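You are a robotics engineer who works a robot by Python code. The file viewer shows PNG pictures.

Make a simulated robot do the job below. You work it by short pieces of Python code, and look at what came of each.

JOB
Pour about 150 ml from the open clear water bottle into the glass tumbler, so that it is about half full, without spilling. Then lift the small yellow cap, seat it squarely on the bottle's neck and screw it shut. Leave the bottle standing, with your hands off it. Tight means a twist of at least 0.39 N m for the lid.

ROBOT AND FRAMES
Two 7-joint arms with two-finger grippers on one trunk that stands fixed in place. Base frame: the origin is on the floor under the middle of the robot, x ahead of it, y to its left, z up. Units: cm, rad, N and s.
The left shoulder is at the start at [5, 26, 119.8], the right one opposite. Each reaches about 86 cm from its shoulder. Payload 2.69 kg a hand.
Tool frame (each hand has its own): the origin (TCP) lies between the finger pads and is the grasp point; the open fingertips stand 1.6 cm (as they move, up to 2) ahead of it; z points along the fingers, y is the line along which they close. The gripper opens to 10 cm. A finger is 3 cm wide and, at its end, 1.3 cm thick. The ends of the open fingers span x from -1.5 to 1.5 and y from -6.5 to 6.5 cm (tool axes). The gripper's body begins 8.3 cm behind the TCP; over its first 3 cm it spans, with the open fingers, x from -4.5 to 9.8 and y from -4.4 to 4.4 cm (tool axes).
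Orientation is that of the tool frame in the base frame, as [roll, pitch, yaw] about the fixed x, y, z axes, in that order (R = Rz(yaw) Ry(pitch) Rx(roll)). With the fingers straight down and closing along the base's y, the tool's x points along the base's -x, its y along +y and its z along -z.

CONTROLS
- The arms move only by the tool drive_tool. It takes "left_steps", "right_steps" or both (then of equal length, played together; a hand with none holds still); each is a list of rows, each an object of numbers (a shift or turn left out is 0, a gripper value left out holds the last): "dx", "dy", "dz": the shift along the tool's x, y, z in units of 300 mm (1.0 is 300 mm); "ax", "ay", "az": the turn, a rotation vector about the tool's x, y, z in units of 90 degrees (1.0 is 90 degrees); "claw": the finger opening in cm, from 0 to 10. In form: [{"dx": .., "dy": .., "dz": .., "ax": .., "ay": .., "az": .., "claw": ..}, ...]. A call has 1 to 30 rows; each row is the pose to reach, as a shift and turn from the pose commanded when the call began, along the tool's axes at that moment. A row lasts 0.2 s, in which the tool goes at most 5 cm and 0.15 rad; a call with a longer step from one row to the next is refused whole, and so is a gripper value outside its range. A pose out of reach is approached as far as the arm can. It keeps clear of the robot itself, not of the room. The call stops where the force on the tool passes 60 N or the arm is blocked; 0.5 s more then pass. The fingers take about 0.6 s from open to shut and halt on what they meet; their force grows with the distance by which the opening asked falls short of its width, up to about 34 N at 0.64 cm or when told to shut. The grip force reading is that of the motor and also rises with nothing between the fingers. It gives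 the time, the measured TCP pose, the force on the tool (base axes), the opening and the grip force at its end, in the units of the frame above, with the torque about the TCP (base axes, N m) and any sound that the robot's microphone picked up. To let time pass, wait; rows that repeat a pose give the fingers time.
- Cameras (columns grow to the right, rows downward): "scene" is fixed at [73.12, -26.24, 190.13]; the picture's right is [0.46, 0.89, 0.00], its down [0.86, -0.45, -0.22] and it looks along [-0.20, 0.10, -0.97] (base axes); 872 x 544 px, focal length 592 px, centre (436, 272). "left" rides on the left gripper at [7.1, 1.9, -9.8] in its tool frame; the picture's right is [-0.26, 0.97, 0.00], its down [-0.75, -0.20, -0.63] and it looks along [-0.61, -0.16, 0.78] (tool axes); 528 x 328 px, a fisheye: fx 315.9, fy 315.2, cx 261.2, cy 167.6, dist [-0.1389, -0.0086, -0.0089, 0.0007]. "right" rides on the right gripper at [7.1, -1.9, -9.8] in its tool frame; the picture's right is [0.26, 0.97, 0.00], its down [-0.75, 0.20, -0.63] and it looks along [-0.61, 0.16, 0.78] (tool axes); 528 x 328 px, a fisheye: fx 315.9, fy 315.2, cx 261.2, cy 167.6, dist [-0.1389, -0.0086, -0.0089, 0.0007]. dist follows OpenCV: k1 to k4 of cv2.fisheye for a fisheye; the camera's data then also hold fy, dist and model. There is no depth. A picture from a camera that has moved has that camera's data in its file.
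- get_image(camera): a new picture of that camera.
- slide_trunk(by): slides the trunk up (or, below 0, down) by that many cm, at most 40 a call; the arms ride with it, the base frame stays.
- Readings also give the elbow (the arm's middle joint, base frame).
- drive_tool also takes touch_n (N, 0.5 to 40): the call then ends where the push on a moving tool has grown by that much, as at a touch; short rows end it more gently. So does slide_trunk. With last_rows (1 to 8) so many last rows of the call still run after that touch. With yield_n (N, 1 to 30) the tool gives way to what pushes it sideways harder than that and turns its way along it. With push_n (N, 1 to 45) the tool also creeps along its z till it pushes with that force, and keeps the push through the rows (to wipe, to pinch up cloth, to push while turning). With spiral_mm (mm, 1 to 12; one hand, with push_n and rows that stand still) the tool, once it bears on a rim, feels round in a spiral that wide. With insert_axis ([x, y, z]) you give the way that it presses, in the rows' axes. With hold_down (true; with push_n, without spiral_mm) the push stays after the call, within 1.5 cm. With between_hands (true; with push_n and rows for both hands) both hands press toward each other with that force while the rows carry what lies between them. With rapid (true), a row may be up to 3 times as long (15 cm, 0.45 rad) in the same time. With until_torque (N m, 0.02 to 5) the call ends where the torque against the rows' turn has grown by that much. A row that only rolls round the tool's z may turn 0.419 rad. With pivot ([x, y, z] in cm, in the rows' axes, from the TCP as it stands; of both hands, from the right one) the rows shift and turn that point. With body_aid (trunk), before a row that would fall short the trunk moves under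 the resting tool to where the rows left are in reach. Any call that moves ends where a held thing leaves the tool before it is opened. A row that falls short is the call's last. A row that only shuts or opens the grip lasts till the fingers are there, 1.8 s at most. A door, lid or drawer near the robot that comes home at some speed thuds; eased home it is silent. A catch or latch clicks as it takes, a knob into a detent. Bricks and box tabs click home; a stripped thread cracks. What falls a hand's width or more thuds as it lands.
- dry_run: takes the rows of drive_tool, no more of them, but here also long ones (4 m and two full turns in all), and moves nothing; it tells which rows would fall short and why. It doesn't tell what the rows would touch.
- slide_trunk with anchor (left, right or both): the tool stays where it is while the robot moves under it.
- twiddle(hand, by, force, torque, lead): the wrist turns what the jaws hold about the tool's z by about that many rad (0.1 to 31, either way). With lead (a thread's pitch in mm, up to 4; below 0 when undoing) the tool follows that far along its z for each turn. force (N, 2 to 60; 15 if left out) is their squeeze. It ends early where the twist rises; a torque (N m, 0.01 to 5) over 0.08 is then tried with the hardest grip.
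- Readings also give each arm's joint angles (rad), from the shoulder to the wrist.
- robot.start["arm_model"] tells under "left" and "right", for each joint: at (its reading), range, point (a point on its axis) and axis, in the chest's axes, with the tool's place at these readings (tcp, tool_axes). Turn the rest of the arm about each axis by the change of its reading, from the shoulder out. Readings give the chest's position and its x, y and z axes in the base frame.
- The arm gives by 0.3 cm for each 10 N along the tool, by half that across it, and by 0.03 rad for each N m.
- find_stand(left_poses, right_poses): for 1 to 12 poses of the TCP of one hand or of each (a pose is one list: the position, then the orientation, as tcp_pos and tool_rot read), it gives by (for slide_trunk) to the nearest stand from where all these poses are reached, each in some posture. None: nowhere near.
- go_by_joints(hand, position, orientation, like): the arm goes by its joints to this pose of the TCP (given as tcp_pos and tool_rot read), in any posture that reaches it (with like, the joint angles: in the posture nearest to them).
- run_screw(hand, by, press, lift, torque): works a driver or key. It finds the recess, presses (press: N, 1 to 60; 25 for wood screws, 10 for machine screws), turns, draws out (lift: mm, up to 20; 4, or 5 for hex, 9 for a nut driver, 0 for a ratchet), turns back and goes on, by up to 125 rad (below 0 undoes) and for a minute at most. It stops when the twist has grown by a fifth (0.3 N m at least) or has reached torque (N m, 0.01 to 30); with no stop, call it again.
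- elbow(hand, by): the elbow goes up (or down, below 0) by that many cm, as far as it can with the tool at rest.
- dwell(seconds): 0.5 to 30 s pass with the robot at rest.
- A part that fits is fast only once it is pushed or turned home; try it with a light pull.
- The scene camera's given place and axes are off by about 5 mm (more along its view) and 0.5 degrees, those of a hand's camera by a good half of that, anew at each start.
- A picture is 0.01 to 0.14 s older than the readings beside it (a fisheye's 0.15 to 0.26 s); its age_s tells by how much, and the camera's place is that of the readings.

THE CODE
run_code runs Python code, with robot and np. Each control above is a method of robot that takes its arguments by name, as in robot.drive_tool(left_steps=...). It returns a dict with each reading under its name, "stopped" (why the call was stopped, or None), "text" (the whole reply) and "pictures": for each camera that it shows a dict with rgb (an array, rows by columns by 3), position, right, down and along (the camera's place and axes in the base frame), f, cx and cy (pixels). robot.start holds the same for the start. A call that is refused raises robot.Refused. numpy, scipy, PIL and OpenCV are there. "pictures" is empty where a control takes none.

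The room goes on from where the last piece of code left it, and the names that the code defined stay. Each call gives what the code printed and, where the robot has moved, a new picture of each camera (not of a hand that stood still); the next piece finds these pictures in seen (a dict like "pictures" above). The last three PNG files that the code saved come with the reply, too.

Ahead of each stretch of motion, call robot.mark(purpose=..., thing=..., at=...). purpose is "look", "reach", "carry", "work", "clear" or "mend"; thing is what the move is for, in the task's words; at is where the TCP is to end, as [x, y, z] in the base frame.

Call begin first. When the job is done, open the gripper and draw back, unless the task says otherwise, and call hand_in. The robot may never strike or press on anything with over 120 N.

Request:
begin()

```text
The code runs in /workdir/runs/start0.
t: 0.0
left_tcp_pos: [44.48, 2.87, 128.24]
left_tool_rot: [3.141, 0.001, -3.141]
left_contact_force: [-0.7, -0.3, 0.1]
left_moment: [-0.01, -0.02, 0.02]
left_opening: 10.0
left_gripper_force: 0.1
left_joint angles: [2.114, 0.194, -1.433, 1.302, -1.093, 1.92, -1.908]
left_elbow: [33.26, 30.44, 137.26]
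right_tcp_pos: [35.42, -32.72, 118.37]
right_tool_rot: [3.141, 0.002, -3.141]
right_contact_force: [-0.4, 0.2, -0.9]
right_moment: [0.0, -0.02, 0.0]
right_opening: 10.01
right_gripper_force: 0.1
right_joint angles: [-0.133, 2.232, 0.466, 2.07, -0.864, 1.484, -2.47]
right_elbow: [9.51, -51.54, 140.52]
trunk travel left (down, up): [-25.6, 6.6]
chest position: [-0.03, 0.08, 119.95]
chest axes: [[1.0, 0.0, 0.0], [0.0, 1.0, 0.0], [0.0, 0.0, 1.0]]
at 0 s; pictures: scene, right, left
```

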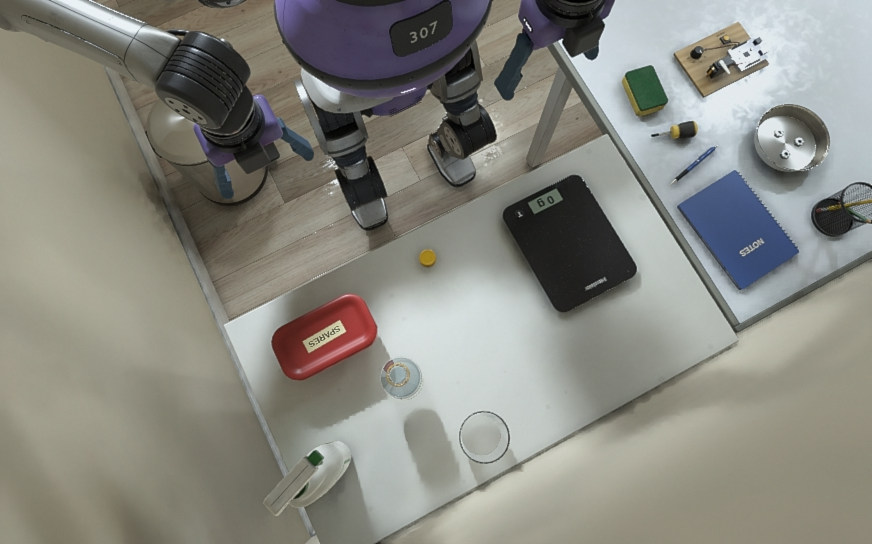

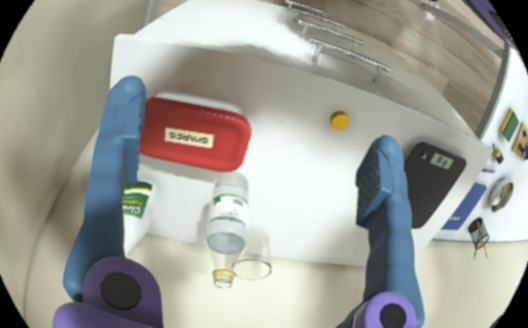

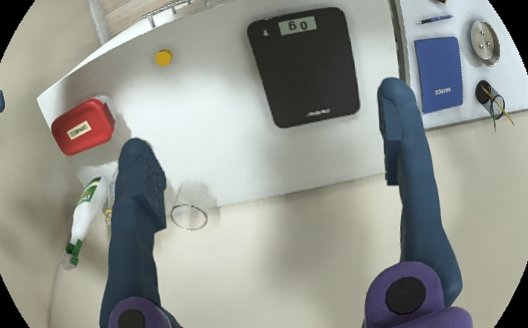

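```python
from PIL import Image
import cv2, json
s=robot.start
for k,v in s.items():
    if k not in('pictures','text'): print(k,v)
for c,p in s['pictures'].items():
    print(c,{k:v for k,v in p.items() if k!='rgb'})
def crop(p,box,sc,name):
    im=Image.fromarray(p['rgb'] if isinstance(p,dict) else p).crop(box)
    im=im.resize((int(im.width*sc),int(im.height*sc)),Image.BICUBIC); im.save(name)
P0=s['pictures']
crop(P0['scene'],(340,220,540,500),4,'a.png')
crop(P0['right'],(160,90,380,310),4,'b.png')
crop(P0['left'],(40,30,260,280),4,'c.png')
```

```text
stopped None
t 0.0
left_tcp_pos [44.48, 2.87, 128.24]
left_tool_rot [3.141, 0.001, -3.141]
left_contact_force [-0.7, -0.3, 0.1]
left_moment [-0.01, -0.02, 0.02]
left_opening 10.0
left_gripper_force 0.1
left_joint angles [2.114, 0.194, -1.433, 1.302, -1.093, 1.92, -1.908]
left_elbow [33.26, 30.44, 137.26]
right_tcp_pos [35.42, -32.72, 118.37]
right_tool_rot [3.141, 0.002, -3.141]
right_contact_force [-0.4, 0.2, -0.9]
right_moment [0.0, -0.02, 0.0]
right_opening 10.01
right_gripper_force 0.1
right_joint angles [-0.133, 2.232, 0.466, 2.07, -0.864, 1.484, -2.47]
right_elbow [9.51, -51.54, 140.52]
trunk travel left (down, up) [-25.6, 6.6]
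chest position [-0.03, 0.08, 119.95]
chest axes [[1.0, 0.0, 0.0], [0.0, 1.0, 0.0], [0.0, 0.0, 1.0]]
arm_model {'left': {'at': [2.11429, 0.19303, -1.43274, 1.30254, -1.09275, 1.92039, -1.90747], 'range': [[-1.15192, 2.96706], [-0.40143, 2.56563], [-2.56563, 2.56563], [0.03491, 2.51327], [-2.86234, 2.86234], [-2.00713, 2.00713], [-3.00197, 3.00197]], 'point': [[5.0, 19.14, 0.0], [5.0, 26.0, 0.0], [13.32, 27.9, 5.02], [32.9, 30.38, 17.18], [37.66, 22.19, 21.56], [44.42, 2.9, 29.01], [44.42, 2.9, 23.51]], 'axis': [[0.0, -1.0, 0.0], [-0.5172, 0.0, 0.8559], [-0.84, -0.1918, -0.5076], [0.5348, -0.135, -0.8341], [-0.3108, 0.8865, -0.3427], [0.9437, 0.3308, 0.0], [-0.0001, 0.0002, 1.0]], 'slides': [False, False, False, False, False, False, False], 'tcp': [44.42, 2.9, 8.51], 'tool_axes': [[-1.0, -0.0004, -0.0001], [-0.0004, 1.0, -0.0002], [0.0001, -0.0002, -1.0]]}, 'right': {'at': [-0.1323, 2.23263, 0.46635, 2.07048, -0.86429, 1.48388, -2.46929], 'range': [[-1.15192, 2.96706], [-0.40143, 2.56563], [-2.56563, 2.56563], [0.03491, 2.51327], [-2.86234, 2.86234], [-2.00713, 2.00713], [-3.00197, 3.00197]], 'point': [[5.0, -19.14, 0.0], [5.0, -26.0, 0.0], [5.8, -33.81, 6.03], [9.54, -51.48, 20.57], [18.56, -46.25, 20.98], [35.52, -32.75, 19.09], [35.52, -32.74, 13.59]], 'axis': [[0.0, -1.0, 0.0], [-0.9913, 0.0, 0.1319], [0.0811, -0.7889, 0.6091], [-0.3528, 0.5489, 0.7578], [0.7794, 0.6205, -0.0866], [-0.6228, 0.7824, 0.0001], [0.0001, 0.0002, -1.0]], 'slides': [False, False, False, False, False, False, False], 'tcp': [35.52, -32.74, -1.41], 'tool_axes': [[-1.0, 0.0, -0.0001], [0.0, 1.0, 0.0002], [0.0001, 0.0002, -1.0]]}}
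scene {'position': array([ 73.12, -26.24, 190.13]), 'right': array([0.4643, 0.8857, 0.    ]), 'down': array([ 0.8636, -0.4526, -0.2222]), 'along': array([-0.1968,  0.1031, -0.975 ]), 'f': 591.6, 'cx': 436.0, 'cy': 272.0, 'age_s': 0.042}
right {'position': array([ 28.58, -34.67, 128.32]), 'right': array([-2.580e-01,  9.662e-01, -6.000e-04]), 'down': array([0.7505, 0.2008, 0.6295]), 'along': array([ 0.6083,  0.1619, -0.777 ]), 'f': 315.9, 'cx': 261.2, 'cy': 167.6, 'fy': 315.2, 'dist': array([-0.1389, -0.0086, -0.0089,  0.0007]), 'model': 'fisheye', 'age_s': 0.225}
left {'position': array([ 37.39,   4.84, 138.1 ]), 'right': array([ 2.578e-01,  9.662e-01, -7.000e-04]), 'down': array([ 0.7518, -0.2001,  0.6283]), 'along': array([ 0.6069, -0.1625, -0.778 ]), 'f': 315.9, 'cx': 261.2, 'cy': 167.6, 'fy': 315.2, 'dist': array([-0.1389, -0.0086, -0.0089,  0.0007]), 'model': 'fisheye', 'age_s': 0.223}
at 0 s; pictures: a.png, b.png, c.png
```

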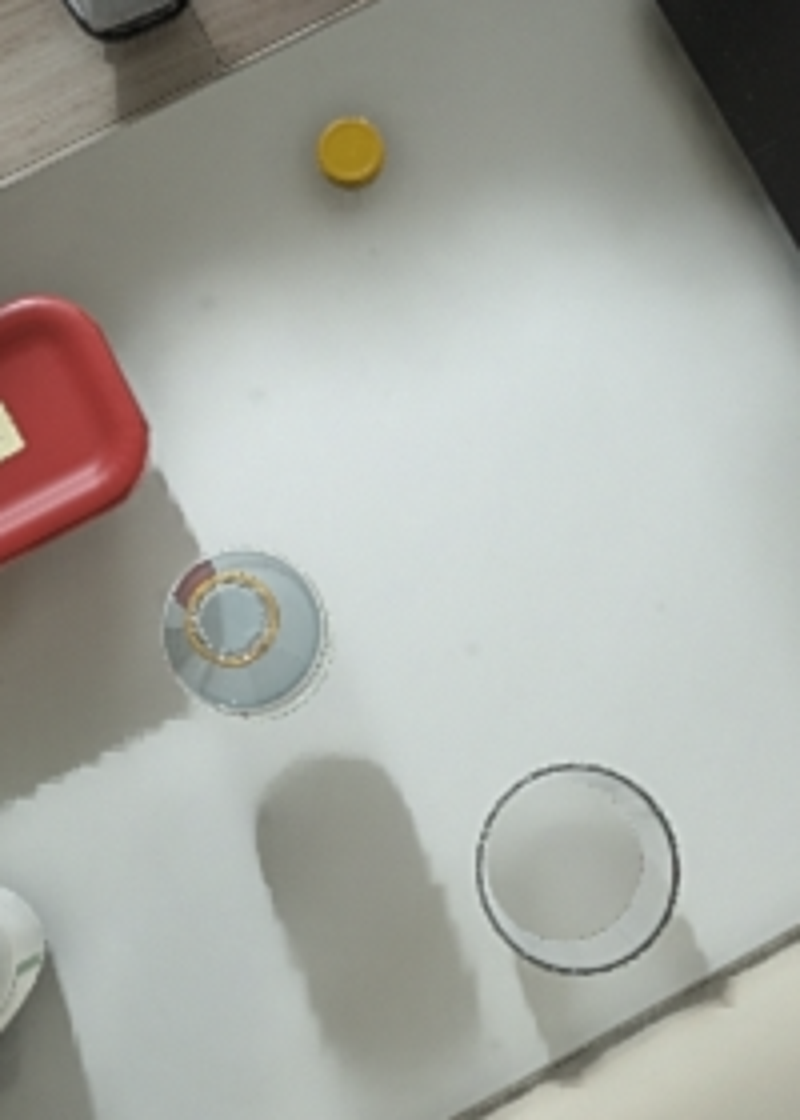

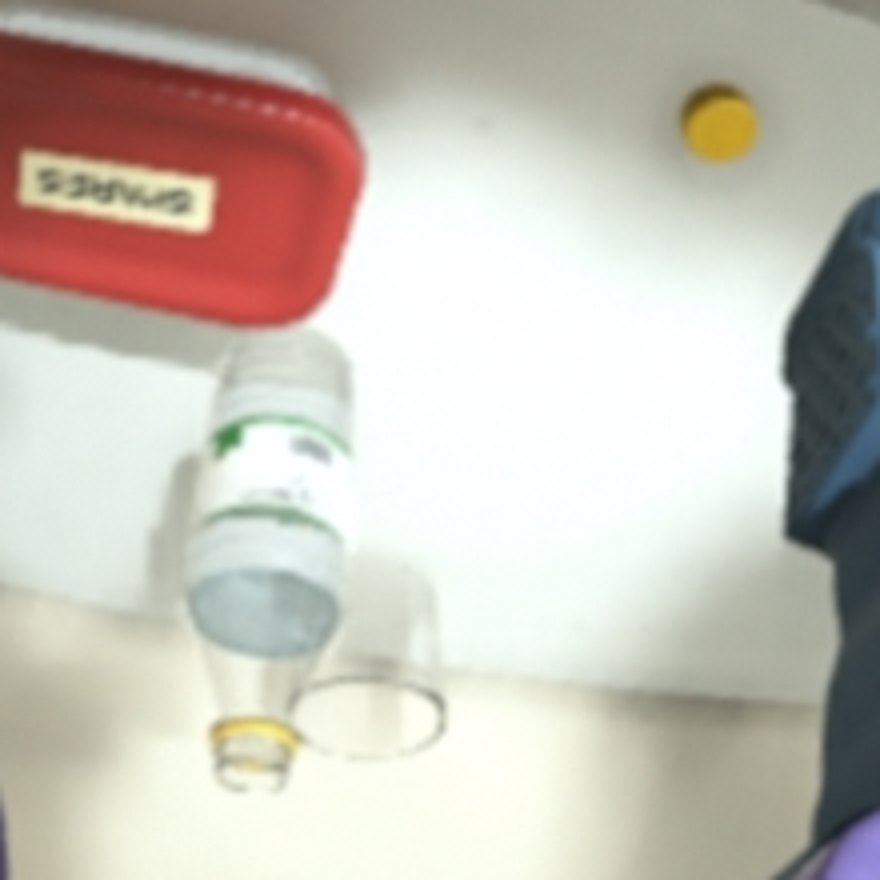

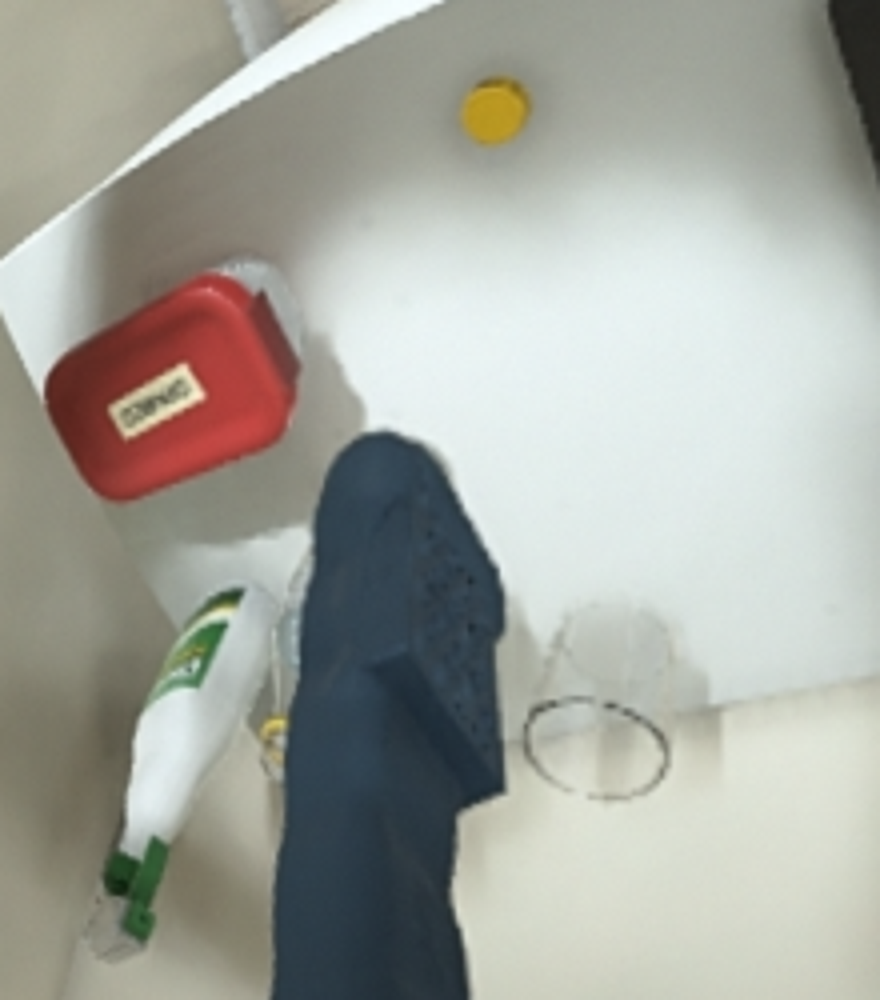

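```python
from scipy.spatial.transform import Rotation as Ro
from scipy.optimize import least_squares
def ray(p,u,v):
    if p.get('model')=='fisheye':
        K=np.array([[p['f'],0,p['cx']],[0,p['fy'],p['cy']],[0,0,1.]])
        xy=cv2.fisheye.undistortPoints(np.array([[[u,v]]],float),K,np.array(p['dist'],float))[0,0]
    else: xy=[(u-p['cx'])/p['f'],(v-p['cy'])/p['f']]
    d=xy[0]*np.array(p['right'])+xy[1]*np.array(p['down'])+np.array(p['along'])
    return np.array(p['position'],float),d/np.linalg.norm(d)
def proj(p,X):
    X=np.atleast_2d(X)-np.array(p['position'])
    x=X@np.array(p['right']);y=X@np.array(p['down']);z=X@np.array(p['along'])
    if p.get('model')=='fisheye':
        r=np.hypot(x,y);th=np.arctan2(r,z);k=p['dist']
        td=th*(1+k[0]*th**2+k[1]*th**4+k[2]*th**6+k[3]*th**8)
        return np.c_[p['cx']+p['f']*td*x/np.maximum(r,1e-9),p['cy']+p['fy']*td*y/np.maximum(r,1e-9)]
    return np.c_[p['cx']+p['f']*x/z,p['cy']+p['f']*y/z]
def tri(obs):
    A=np.zeros((3,3));b=np.zeros(3)
    rs=[ray(*o) for o in obs]
    for o,d in rs:
        M=np.eye(3)-np.outer(d,d);A+=M;b+=M@o
    X=np.linalg.solve(A,b)
    return X.round(2),[round(float(np.linalg.norm(np.cross(X-o,d))),2) for o,d in rs]
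def onz(p,u,v,z):
    o,d=ray(p,u,v);return (o+d*(z-o[2])/d[2]).round(2)
S,Rr,L=P0['scene'],P0['right'],P0['left']
def A(u,v):return (S,340+u/4-.5,220+v/4-.5)
def B(u,v):return (Rr,160+u/4-.5,90+v/4-.5)
def C(u,v):return (L,40+u/4-.5,30+v/4-.5)
print('cap',tri([A(351,149),B(722,129),C(494,114)]))
print('glass rim',tri([A(578,868),B(368,717),C(597,749)]))
print('glass bot',tri([A(565,862),C(615,640)]))
print('neck ring',tri([A(233,619),B(254,740)]))
print('neck top',tri([A(233,619),B(252,776)]))
print('table corner',tri([(S,225,323),(Rr,116,35),(L,37,98)]))
print('label',tri([(S,324,336),B(117,192),C(156,402)]))
print('scale disp',tri([(S,545,201),(L,297,26),(Rr,443,161)]))
print('spray',tri([(S,315,458),C(122,872)]))
```

```text
cap (array([ 48.88, -16.03,  86.71]), [0.65, 0.39, 0.4])
glass rim (array([ 80.53, -22.35,  94.58]), [0.64, 0.46, 0.25])
glass bot (array([ 80.38, -22.19,  86.4 ]), [0.62, 0.62])
neck ring (array([ 66.71, -29.51, 105.35]), [0.57, 0.57])
neck top (array([ 66.82, -29.47, 106.84]), [0.57, 0.57])
table corner (array([ 42.53, -53.29,  86.11]), [0.78, 0.6, 0.21])
label (array([ 54.14, -37.95,  92.31]), [0.64, 0.42, 0.28])
scale disp (array([49.68,  8.04, 87.49]), [0.45, 0.43, 0.03])
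spray (array([ 70.71, -43.9 , 109.56]), [1.07, 1.07])
at 0 s; pictures: none, as the robot has not moved
```

```python
for n,(u,v,z) in dict(sk1=(135,105,0),sk2=(228,318,0),tf1=(738,343,85.3),tf2=(380,543,85.3),tn=(607,134,85.3),tr=(310,510,85.3),
  box1=(272,330,92.8),box2=(358,292,92.8),box3=(381,338,92.8),box4=(292,383,92.8),
  sp1=(352,455,92),sp2=(335,441,92),sp3=(340,480,92),sp4=(264,502,110),sp5=(276,517,110),sp6=(312,453,110),
  sc1=(502,208,87.5),sc2=(579,173,87.5),sc3=(639,271,87.5),sc4=(560,314,87.5)).items():
    print(n,onz(S,u,v,z))
crop(S,(200,120,760,544),2.5,'a.png')
crop(Rr,(0,0,528,328),3,'b.png')
crop(L,(0,0,528,328),3,'c.png')
```

```text
sk1 [-67.94 -72.04   0.  ]
sk2 [ 17.  -72.9   0. ]
tf1 [88.18 26.18 85.3 ]
tf2 [ 88.2  -44.55  85.3 ]
tn [43.14 26.53 85.3 ]
tr [ 78.22 -52.6   85.3 ]
box1 [ 49.6  -44.48  92.8 ]
box2 [ 50.45 -29.11  92.8 ]
box3 [ 59.14 -29.13  92.8 ]
box4 [ 58.97 -45.14  92.8 ]
sp1 [ 73.53 -41.53  92.  ]
sp2 [ 70.35 -43.    92.  ]
sp3 [ 76.05 -44.85  92.  ]
sp4 [ 73.42 -51.18 110.  ]
sp5 [ 75.77 -50.56 110.  ]
sp6 [ 70.82 -43.22 110.  ]
sc1 [47.39  0.83 87.5 ]
sc2 [48.05 16.76 87.5 ]
sc3 [69.02 16.7  87.5 ]
sc4 [69.17  0.34 87.5 ]
at 0 s; pictures: a.png, b.png, c.png
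```

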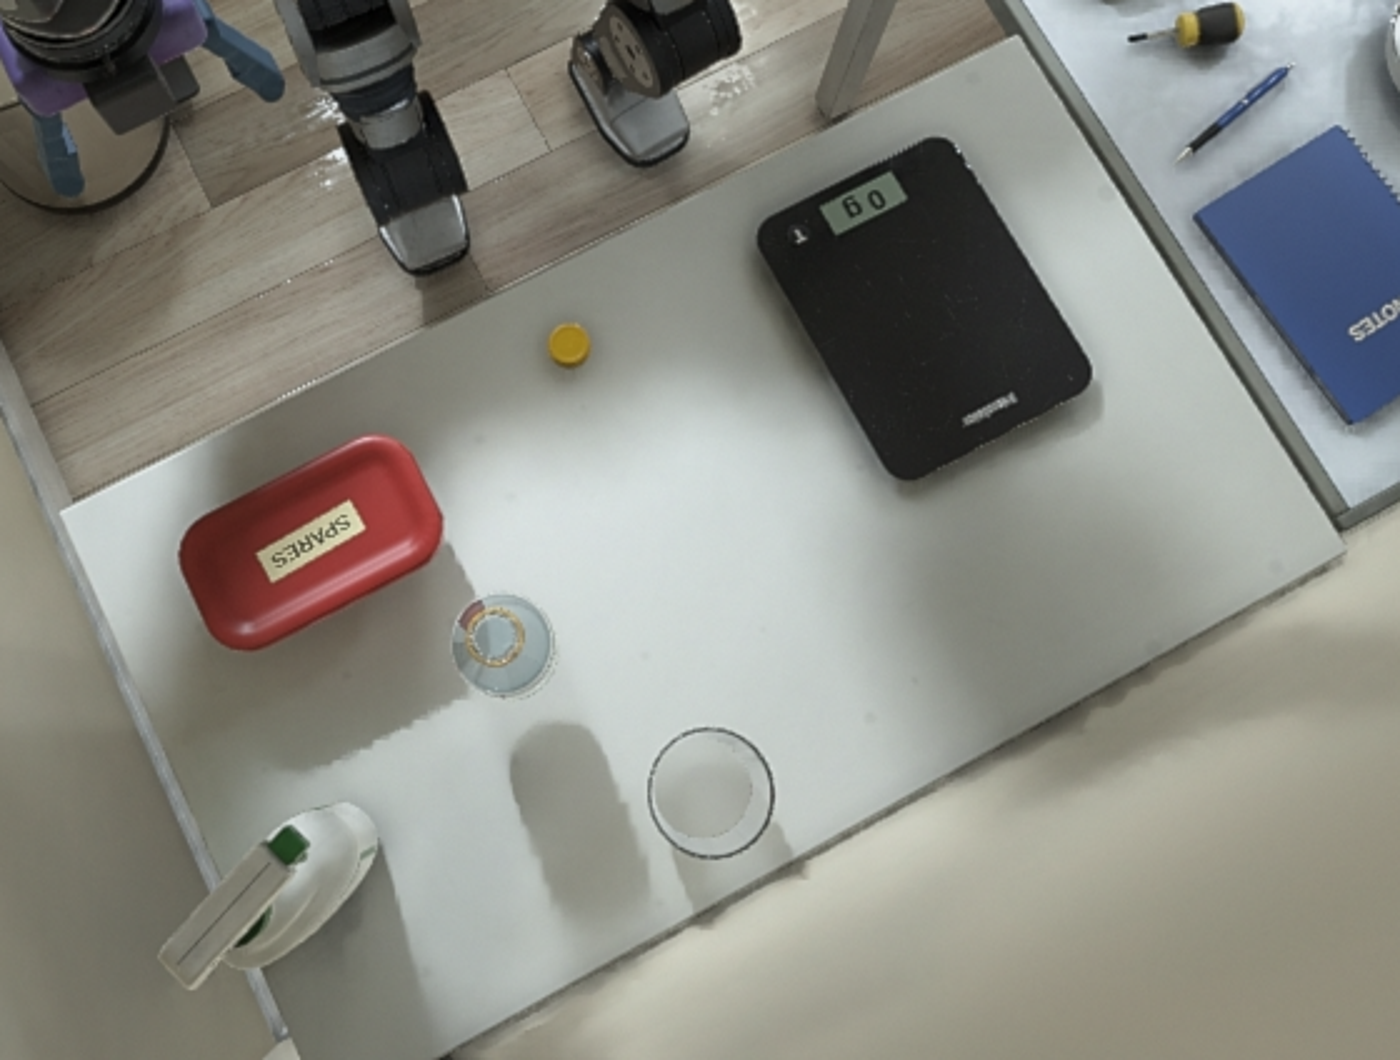

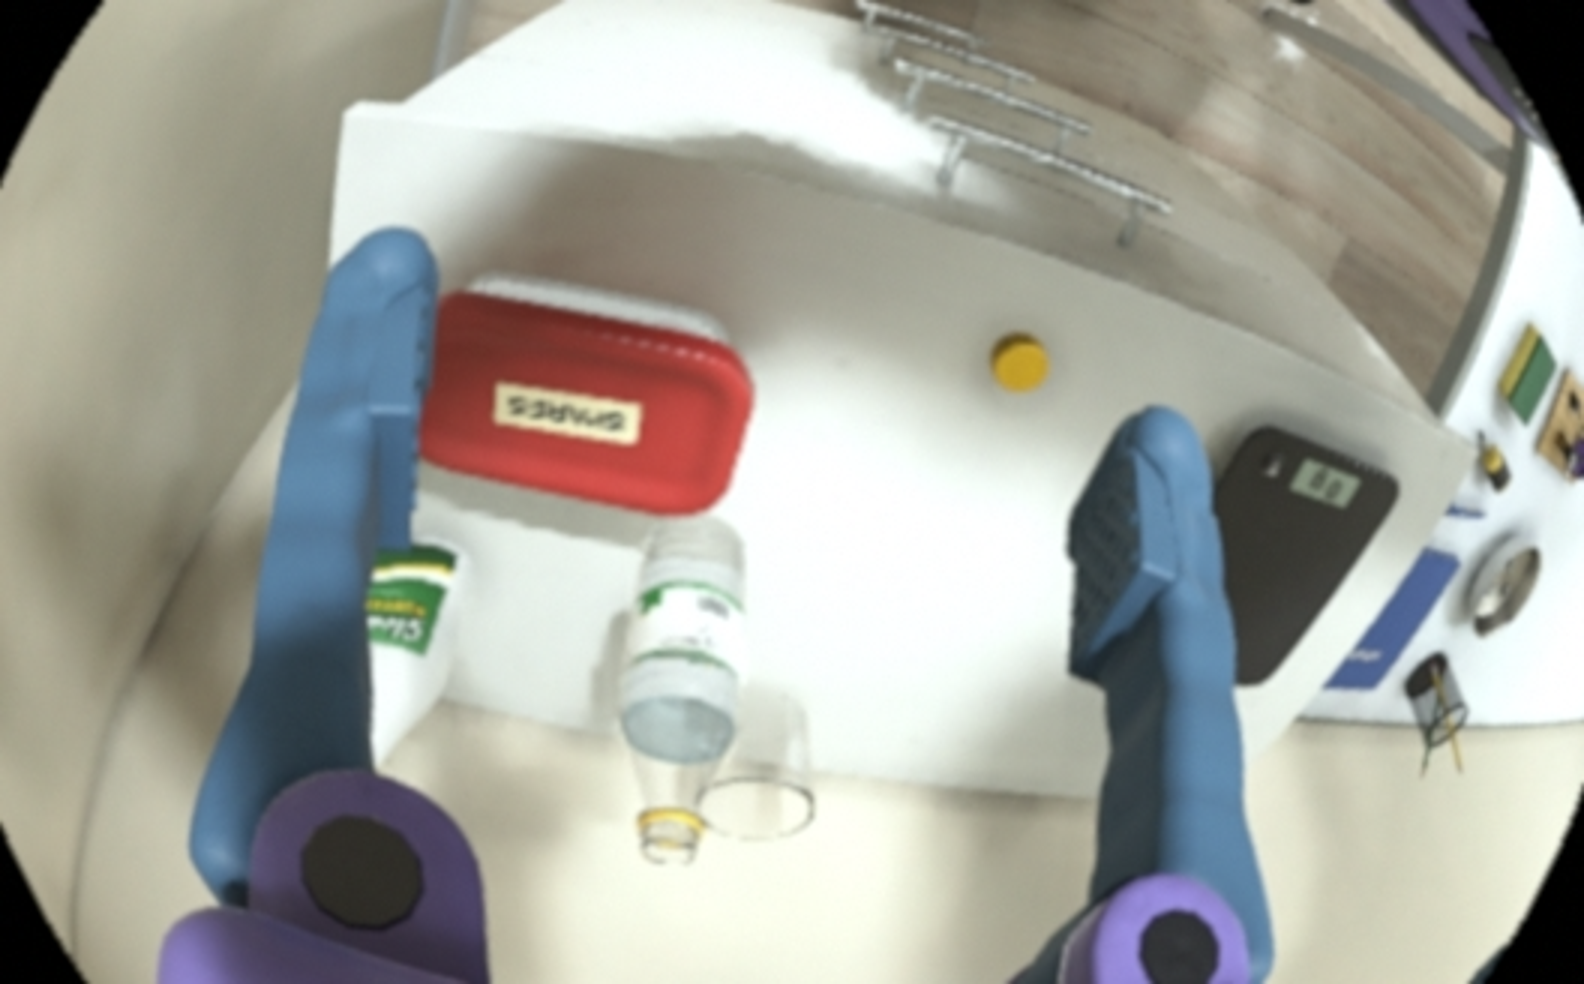

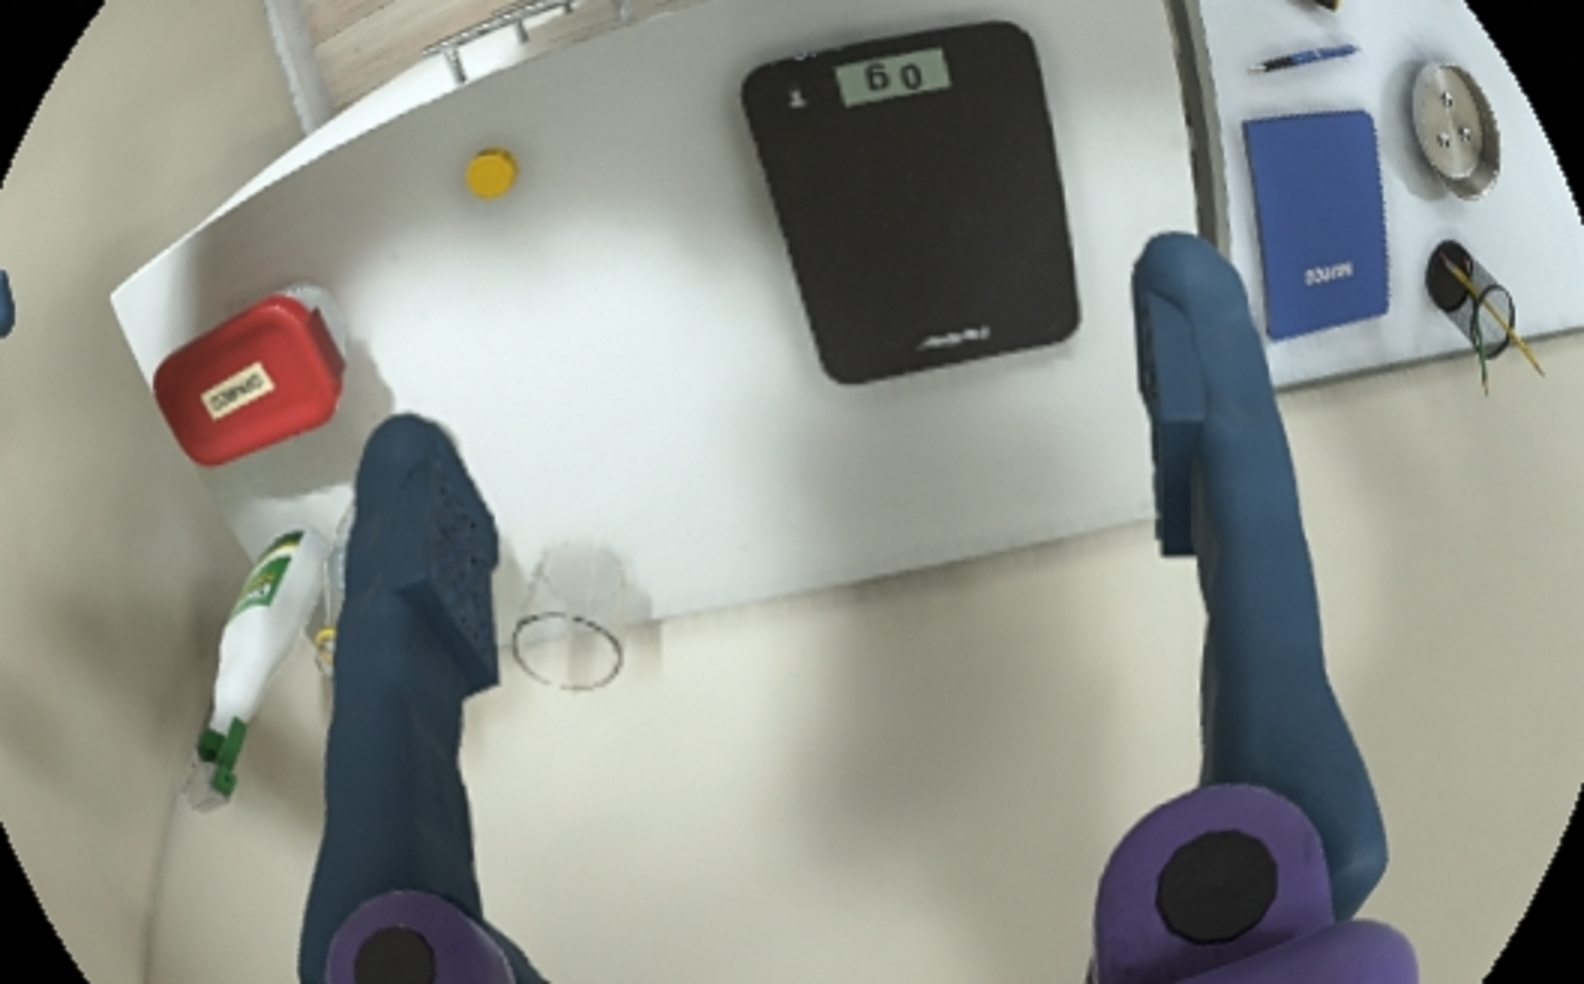

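```python
def a_(u,v):return ('scene',S,200+u/2.5-.5,120+v/2.5-.5)
def b_(u,v):return ('right',Rr,u/3-.5,v/3-.5)
def c_(u,v):return ('left',L,u/3-.5,v/3-.5)
def s_(u,v):return ('scene',S,u,v)
OBS={
'cap':[('scene',)+A(351,149),('right',)+B(722,129),('left',)+C(494,114)],
'rim':[('scene',)+A(578,868),('right',)+B(368,717),('left',)+C(597,749)],
'ring':[('scene',)+A(233,619),('right',)+B(254,743)],
'tc':[a_(61,512),b_(344,113),c_(111,297)],
'l1':[a_(256,552),b_(496,383),c_(201,397)],
'l2':[a_(350,499),b_(642,403),c_(261,362)],
'l3':[a_(366,529),b_(639,445),c_(275,388)],
'l4':[a_(271,583),b_(493,423),c_(215,422)],
'd1':[a_(820,207),b_(1304,458),c_(835,68)],
'd2':[a_(894,170),b_(1360,477),c_(944,48)],
'd3':[a_(910,198),b_(1345,510),c_(950,87)],
'd4':[a_(836,235),b_(1287,491),c_(845,107)],
'T':[a_(799,236),b_(1273,466),c_(797,98)],
'nb':[a_(1193,216),b_(1430,548),c_(1243,120)],
'tl':[a_(1018,36),b_(1478,450)],
}
def corr(p,e):
    # e: shift in camera axes (cm), rotvec in camera axes
    M=np.c_[p['right'],p['down'],p['along']]
    M2=M@Ro.from_rotvec(e[3:]).as_matrix()
    q=dict(p);q['position']=np.array(p['position'])+M@e[:3];q['right'],q['down'],q['along']=M2.T
    return q
CAM=['scene','right','left']
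def bundle(OBS):
    names=list(OBS)
    X0=np.array([tri([o[1:] for o in OBS[n]])[0] for n in names])
    def res(x):
        E={c:x[6*i:6*i+6] for i,c in enumerate(CAM)};X=x[18:].reshape(-1,3);r=[]
        for n,Xi in zip(names,X):
            for c,p,u,v in OBS[n]: r+=list((proj(corr(p,E[c]),Xi)[0]-[u,v])/0.5)
        r+=list(E['scene']/[.35,.35,.6,.006,.006,.006])
        for c in CAM[1:]: r+=list(E[c]/[.2,.2,.25,.0035,.0035,.0035])
        return np.array(r)
    o=least_squares(res,np.r_[np.zeros(18),X0.ravel()],loss='soft_l1')
    E={c:o.x[6*i:6*i+6] for i,c in enumerate(CAM)}
    print('rms',np.sqrt(np.mean(o.fun[:-18]**2))*.5,{c:E[c].round(4) for c in E})
    return E,dict(zip(names,o.x[18:].reshape(-1,3).round(2)))
E,PT=bundle(OBS)
for n in PT:print(n,PT[n])
crop(Rr,(195,160,285,300),8,'b.png')
crop(S,(370,345,520,475),7,'a.png')
```

```text
rms 1.3711749532268966 {'scene': array([-2.911e-01,  1.850e-01, -4.196e-01,  3.000e-04, -5.800e-03,
       -1.800e-03]), 'right': array([ 0.2271, -0.0118, -0.053 ,  0.0013,  0.0004, -0.0042]), 'left': array([-0.0308,  0.0177,  0.1223, -0.0015,  0.0006,  0.0024])}
cap [ 48.74 -16.28  86.75]
rim [ 80.44 -22.5   94.58]
ring [ 66.51 -29.77 105.57]
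tc [ 42.73 -54.09  85.75]
l1 [ 53.14 -41.85  92.32]
l2 [ 52.78 -34.82  92.07]
l3 [ 55.06 -34.64  92.2 ]
l4 [ 55.47 -41.8   92.31]
d1 [48.28  4.73 87.27]
d2 [48.26 11.01 87.07]
d3 [50.71 10.74 87.66]
d4 [50.74  4.65 87.57]
T [49.52  2.26 87.5 ]
nb [59.84 35.48 74.68]
tl [42.59 25.81 85.02]
at 0 s; pictures: b.png, a.png
```

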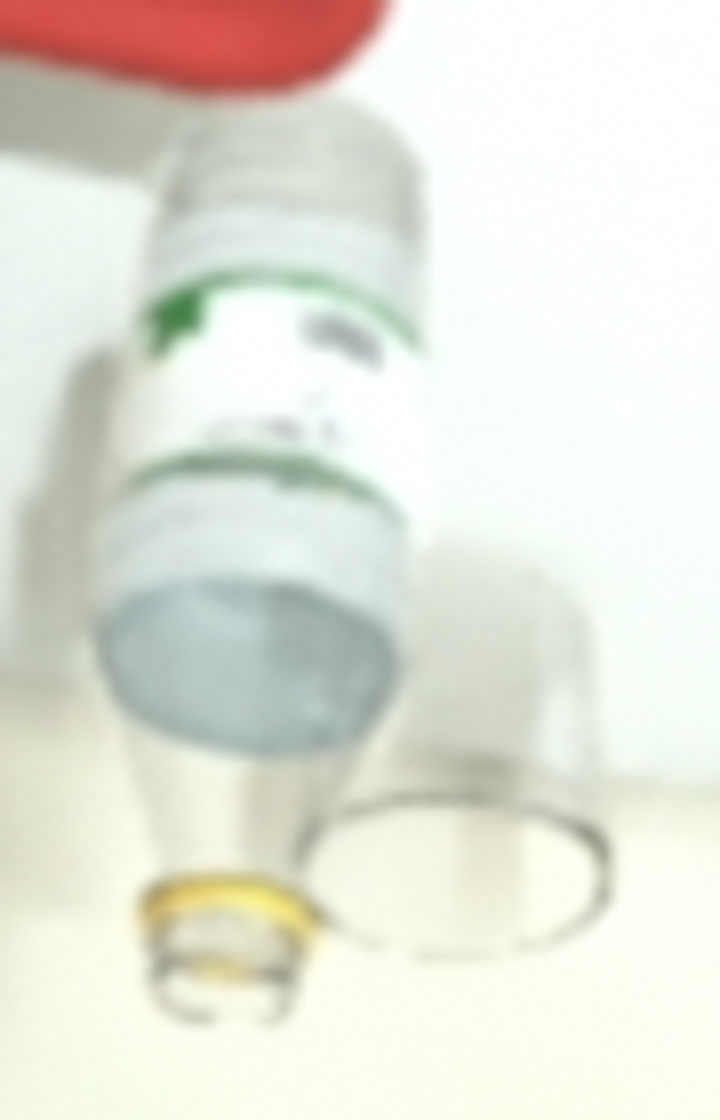

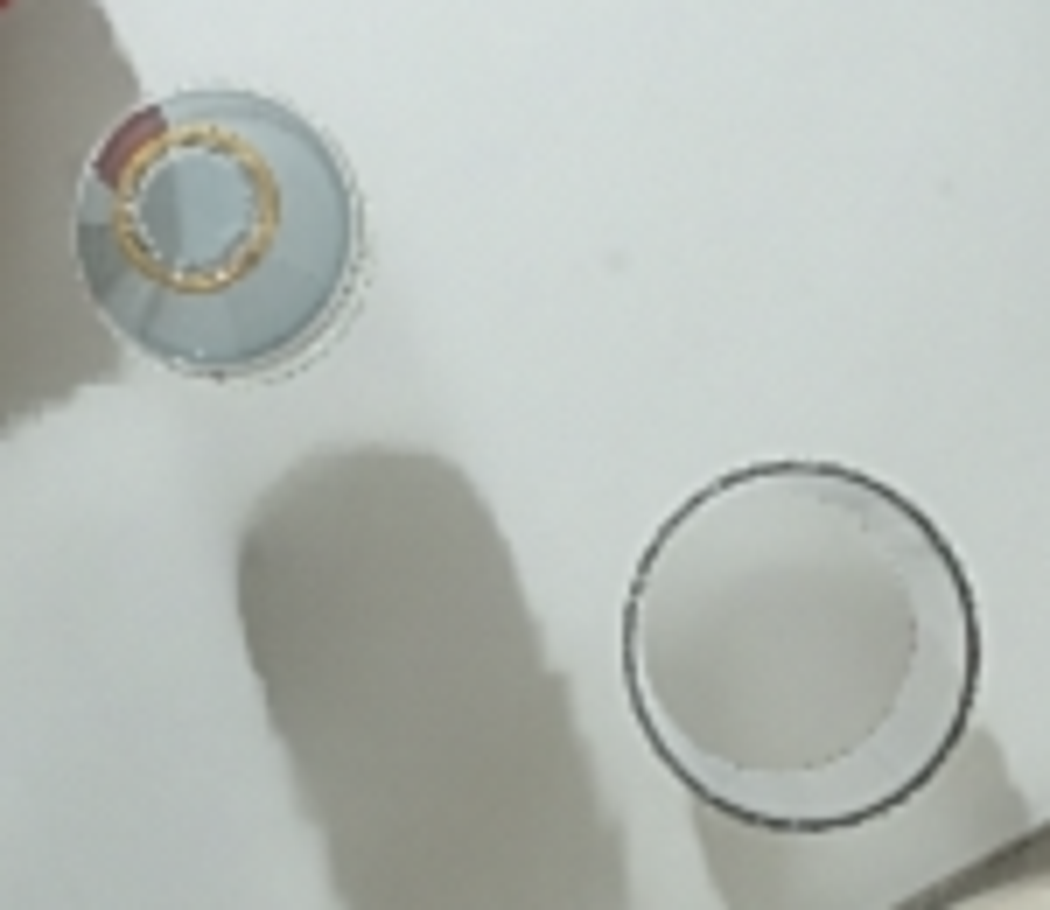

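```python
def resid():
    for n in OBS: print(n,[(c[0],(proj(corr(p,E[c]),PT[n])[0]-[u,v]).round(1).tolist()) for c,p,u,v in OBS[n]])
resid()
from PIL import ImageDraw
def circ(c,r,ax=(0,0,1),n=48):
    ax=np.array(ax,float);ax/=np.linalg.norm(ax)
    e1=np.cross(ax,[1,0,0] if abs(ax[0])<.9 else [0,1,0]);e1/=np.linalg.norm(e1);e2=np.cross(ax,e1)
    t=np.linspace(0,2*np.pi,n,endpoint=False)
    return np.array(c)+r*(np.outer(np.cos(t),e1)+np.outer(np.sin(t),e2))
def over(p,box,sc,name,curves,col='red'):
    im=Image.fromarray(p['rgb']).crop(box);im=im.resize((int(im.width*sc),int(im.height*sc)),Image.BICUBIC)
    d=ImageDraw.Draw(im)
    for X in curves:
        for u,v in proj(p,X):
            x=(u+.5-box[0])*sc;y=(v+.5-box[1])*sc
            d.ellipse([x-1.2,y-1.2,x+1.2,y+1.2],fill=col)
    im.save(name)
bx,by=66.55,-29.72
cs=[circ((bx,by,z),r) for z,r in[(85.4,3.1),(92,3.2),(97,3.2),(99.3,3.0),(105.5,1.65),(107.1,1.35)]]+[circ((80.44,-22.5,94.58),4.1),circ((80.44,-22.5,86.2),3.4)]
over(corr(Rr,E['right']),(195,160,285,300),8,'b.png',cs)
over(corr(S,E['scene']),(370,345,520,475),7,'a.png',cs[3:])
over(corr(L,E['left']),(90,160,230,240),7,'c.png',cs)
```

```text
cap [('s', [-0.0, 0.0]), ('r', [0.0, -0.0]), ('l', [-0.0, 0.0])]
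rim [('s', [-0.1, -0.0]), ('r', [-0.0, 0.1]), ('l', [0.2, 0.0])]
ring [('s', [-0.2, 0.1]), ('r', [0.2, 0.0])]
tc [('s', [-0.4, 0.0]), ('r', [0.5, 0.0]), ('l', [0.1, 0.3])]
l1 [('s', [0.0, 0.0]), ('r', [-0.0, 0.0]), ('l', [-0.1, -0.1])]
l2 [('s', [-0.0, 0.1]), ('r', [-0.0, 0.2]), ('l', [-0.1, -0.4])]
l3 [('s', [0.3, -0.5]), ('r', [-0.7, -0.0]), ('l', [0.3, 0.1])]
l4 [('s', [0.2, -0.0]), ('r', [-0.1, 0.0]), ('l', [-0.0, -0.0])]
d1 [('s', [0.1, 0.4]), ('r', [0.5, -0.0]), ('l', [-0.2, -0.1])]
d2 [('s', [-0.1, 0.5]), ('r', [0.2, 0.3]), ('l', [0.0, -0.6])]
d3 [('s', [-0.4, -0.0]), ('r', [-0.0, -0.1]), ('l', [0.3, 0.2])]
d4 [('s', [0.2, 0.1]), ('r', [0.6, -0.3]), ('l', [-0.2, 0.3])]
T [('s', [0.3, -0.0]), ('r', [-0.1, 0.0]), ('l', [-0.2, -0.1])]
nb [('s', [0.0, -1.1]), ('r', [-12.3, -0.5]), ('l', [-0.0, 2.0])]
tl [('s', [-0.0, -0.2]), ('r', [-0.4, 0.0])]
at 0 s; pictures: b.png, a.png, c.png
```

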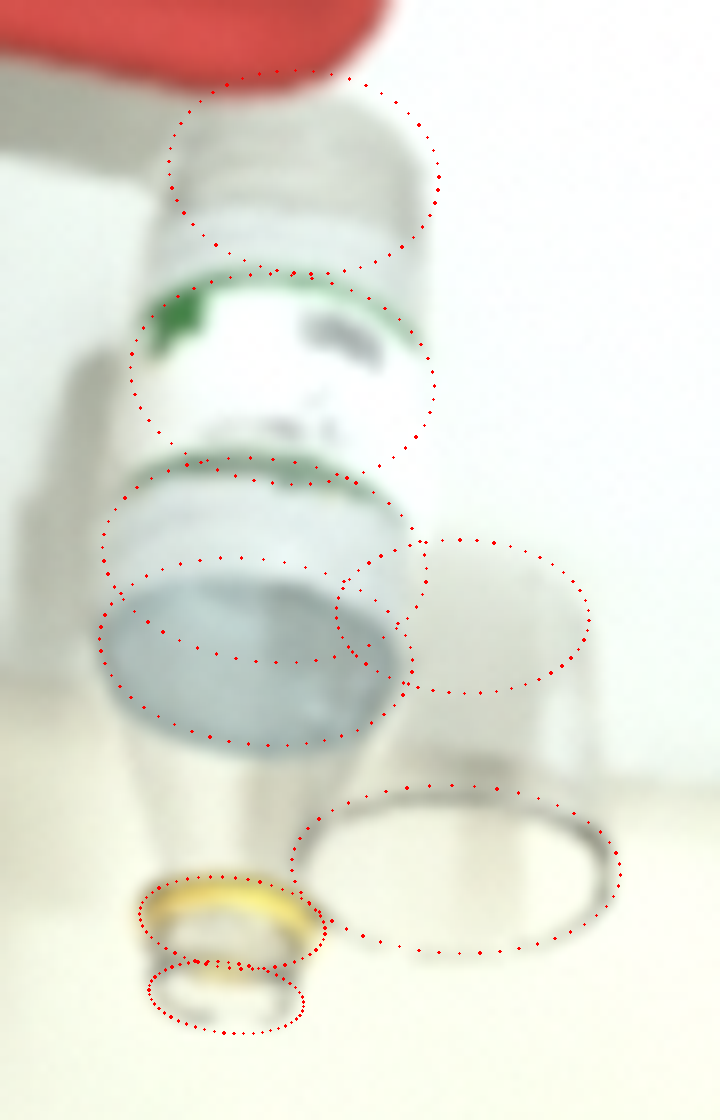

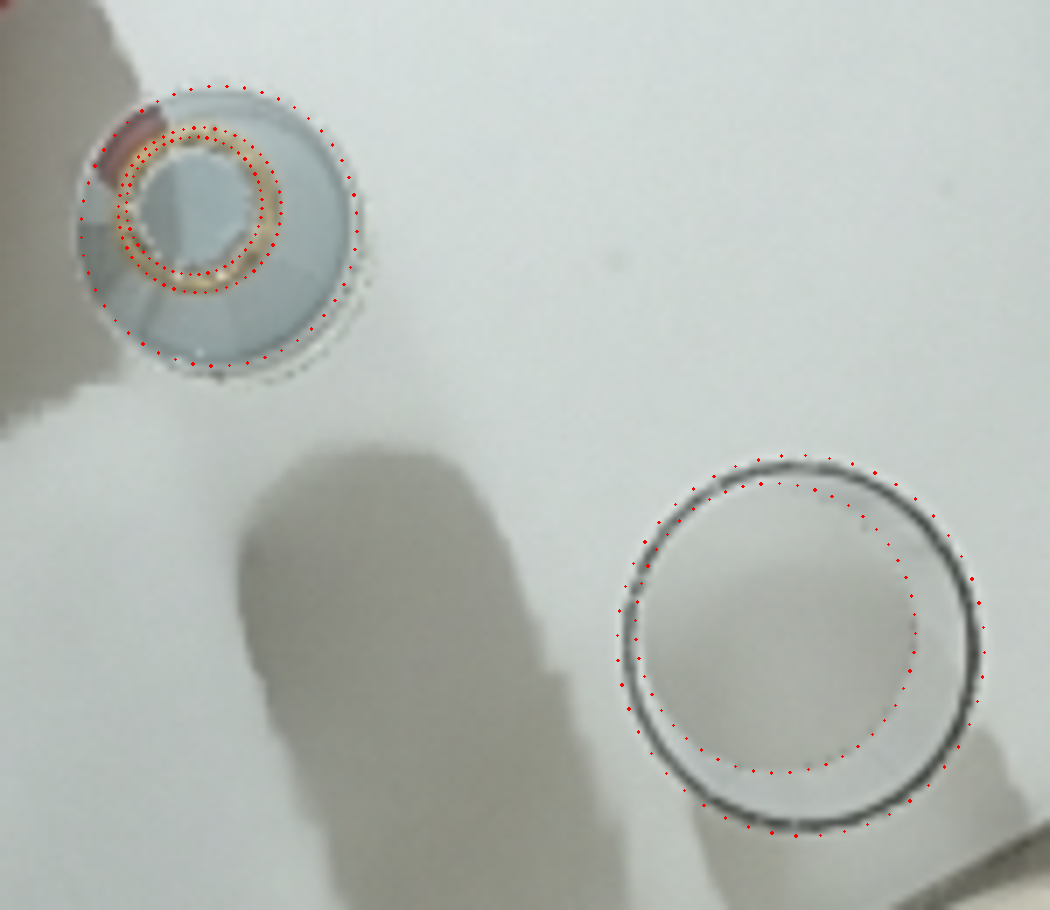

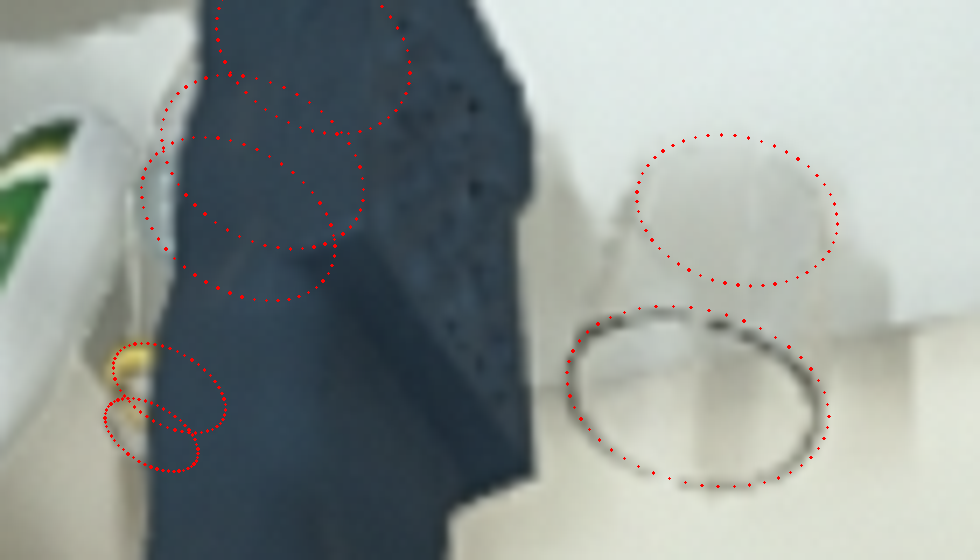

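```python
del OBS['nb']; E,PT=bundle(OBS); print({k:PT[k] for k in('cap','rim','ring','tc','tl')})
D=np.pi/180
def side(yaw,pitch,roll):
    # pitch: 0 level, 90 straight down; roll 0: camera under/toward the robot; 180: camera on top
    return Ro.from_euler('z',yaw*D)*Ro.from_euler('y',(90+pitch)*D)*Ro.from_euler('z',roll*D)
def meas(r,h): return np.array(r[h+'_tcp_pos'],float),Ro.from_euler('xyz',r[h+'_tool_rot'])
CMD={h:(np.array(s[h+'_tcp_pos'],float),side(0,90,0)) for h in('left','right')}
print((CMD['left'][1].inv()*meas(s,'left')[1]).magnitude())
def rows(h,poses,claw=None):
    p0,R0=CMD[h];out=[]
    for i,(p,R) in enumerate(poses):
        d=R0.inv().apply(np.array(p)-p0)/30;a=(R0.inv()*R).as_rotvec()/(np.pi/2)
        r=dict(zip(('dx','dy','dz','ax','ay','az'),map(float,np.r_[d,a])))
        if claw is not None:
            c=claw[i] if hasattr(claw,'__len__') else claw
            if c is not None:r['claw']=float(c)
        out.append(r)
    return out
def steps(h,poses):
    q=[CMD[h]]+list(poses)
    return max(np.linalg.norm(np.array(b[0])-a[0]) for a,b in zip(q,q[1:])),max((a[1].inv()*b[1]).magnitude() for a,b in zip(q,q[1:]))
def pose6(p,R): return [float(x) for x in list(p)+list(R.as_euler('xyz'))]
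G=np.array([66.55,-29.75,96.8]);RG=side(0,15,180)
def tiltR(psi,th): return Ro.from_euler('z',psi*D)*Ro.from_euler('x',th*D)
path=[(CMD['right'][0]+(np.array([54,-29.9,101.5])-CMD['right'][0])*t,side(0,90-75*t,180*t)) for t in np.linspace(.1,.99,8)]
path+=[(G,RG),(G+[0,0,5],RG),(np.array([72,-15,101.]),tiltR(25,15)*RG),(np.array([75,-13,97.]),tiltR(25,60)*RG),(np.array([75.5,-12.5,99.]),tiltR(25,95)*RG)]
print(robot.dry_run(right_steps=rows('right',path))['text'])
pl=[((45,-1,99),side(-35,25,0)),((55,-19,98),side(-42,10,0)),((63.2,-26.7,97),side(-42,7,0))]
print(robot.dry_run(left_steps=rows('left',pl))['text'])
print(robot.find_stand(left_poses=[pose6(*pl[-1])],right_poses=[pose6((63.2,-26.7,111),side(0,90,180)),pose6((48.7,-16.3,87.4),side(0,90,180))])['text'])
```

```text
rms 0.22793635534615175 {'scene': array([-2.175e-01,  1.047e-01, -3.547e-01, -3.000e-04, -6.600e-03,
       -1.000e-04]), 'right': array([ 0.1715, -0.033 , -0.043 ,  0.0007,  0.0015, -0.0037]), 'left': array([-0.0244,  0.044 ,  0.1183, -0.0009,  0.    ,  0.0019])}
{'cap': array([ 48.73, -16.29,  86.8 ]), 'rim': array([ 80.39, -22.53,  94.62]), 'ring': array([ 66.46, -29.77, 105.6 ]), 'tc': array([ 42.69, -54.03,  85.89]), 'tl': array([42.64, 25.76, 85.04])}
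0.001304924413307696
right hand would fall short: row 7, 8, 9, 10, 11, 12, 13 (row 7: joint 1, 5 at its end (1 is at the shoulder); short by 0.8 cm and 0.105 rad; another posture of the arm reaches the last pose; with body_aid the robot looks for a place from which the rows are in reach)
left hand would fall short: row 1, 2, 3 (row 1: joint 5 at its end (1 is at the shoulder); short by 2.4 cm and 0.105 rad; another posture of the arm reaches the last pose; with body_aid the robot looks for a place from which the rows are in reach)
by: 0.0
at 0 s; pictures: scene
```

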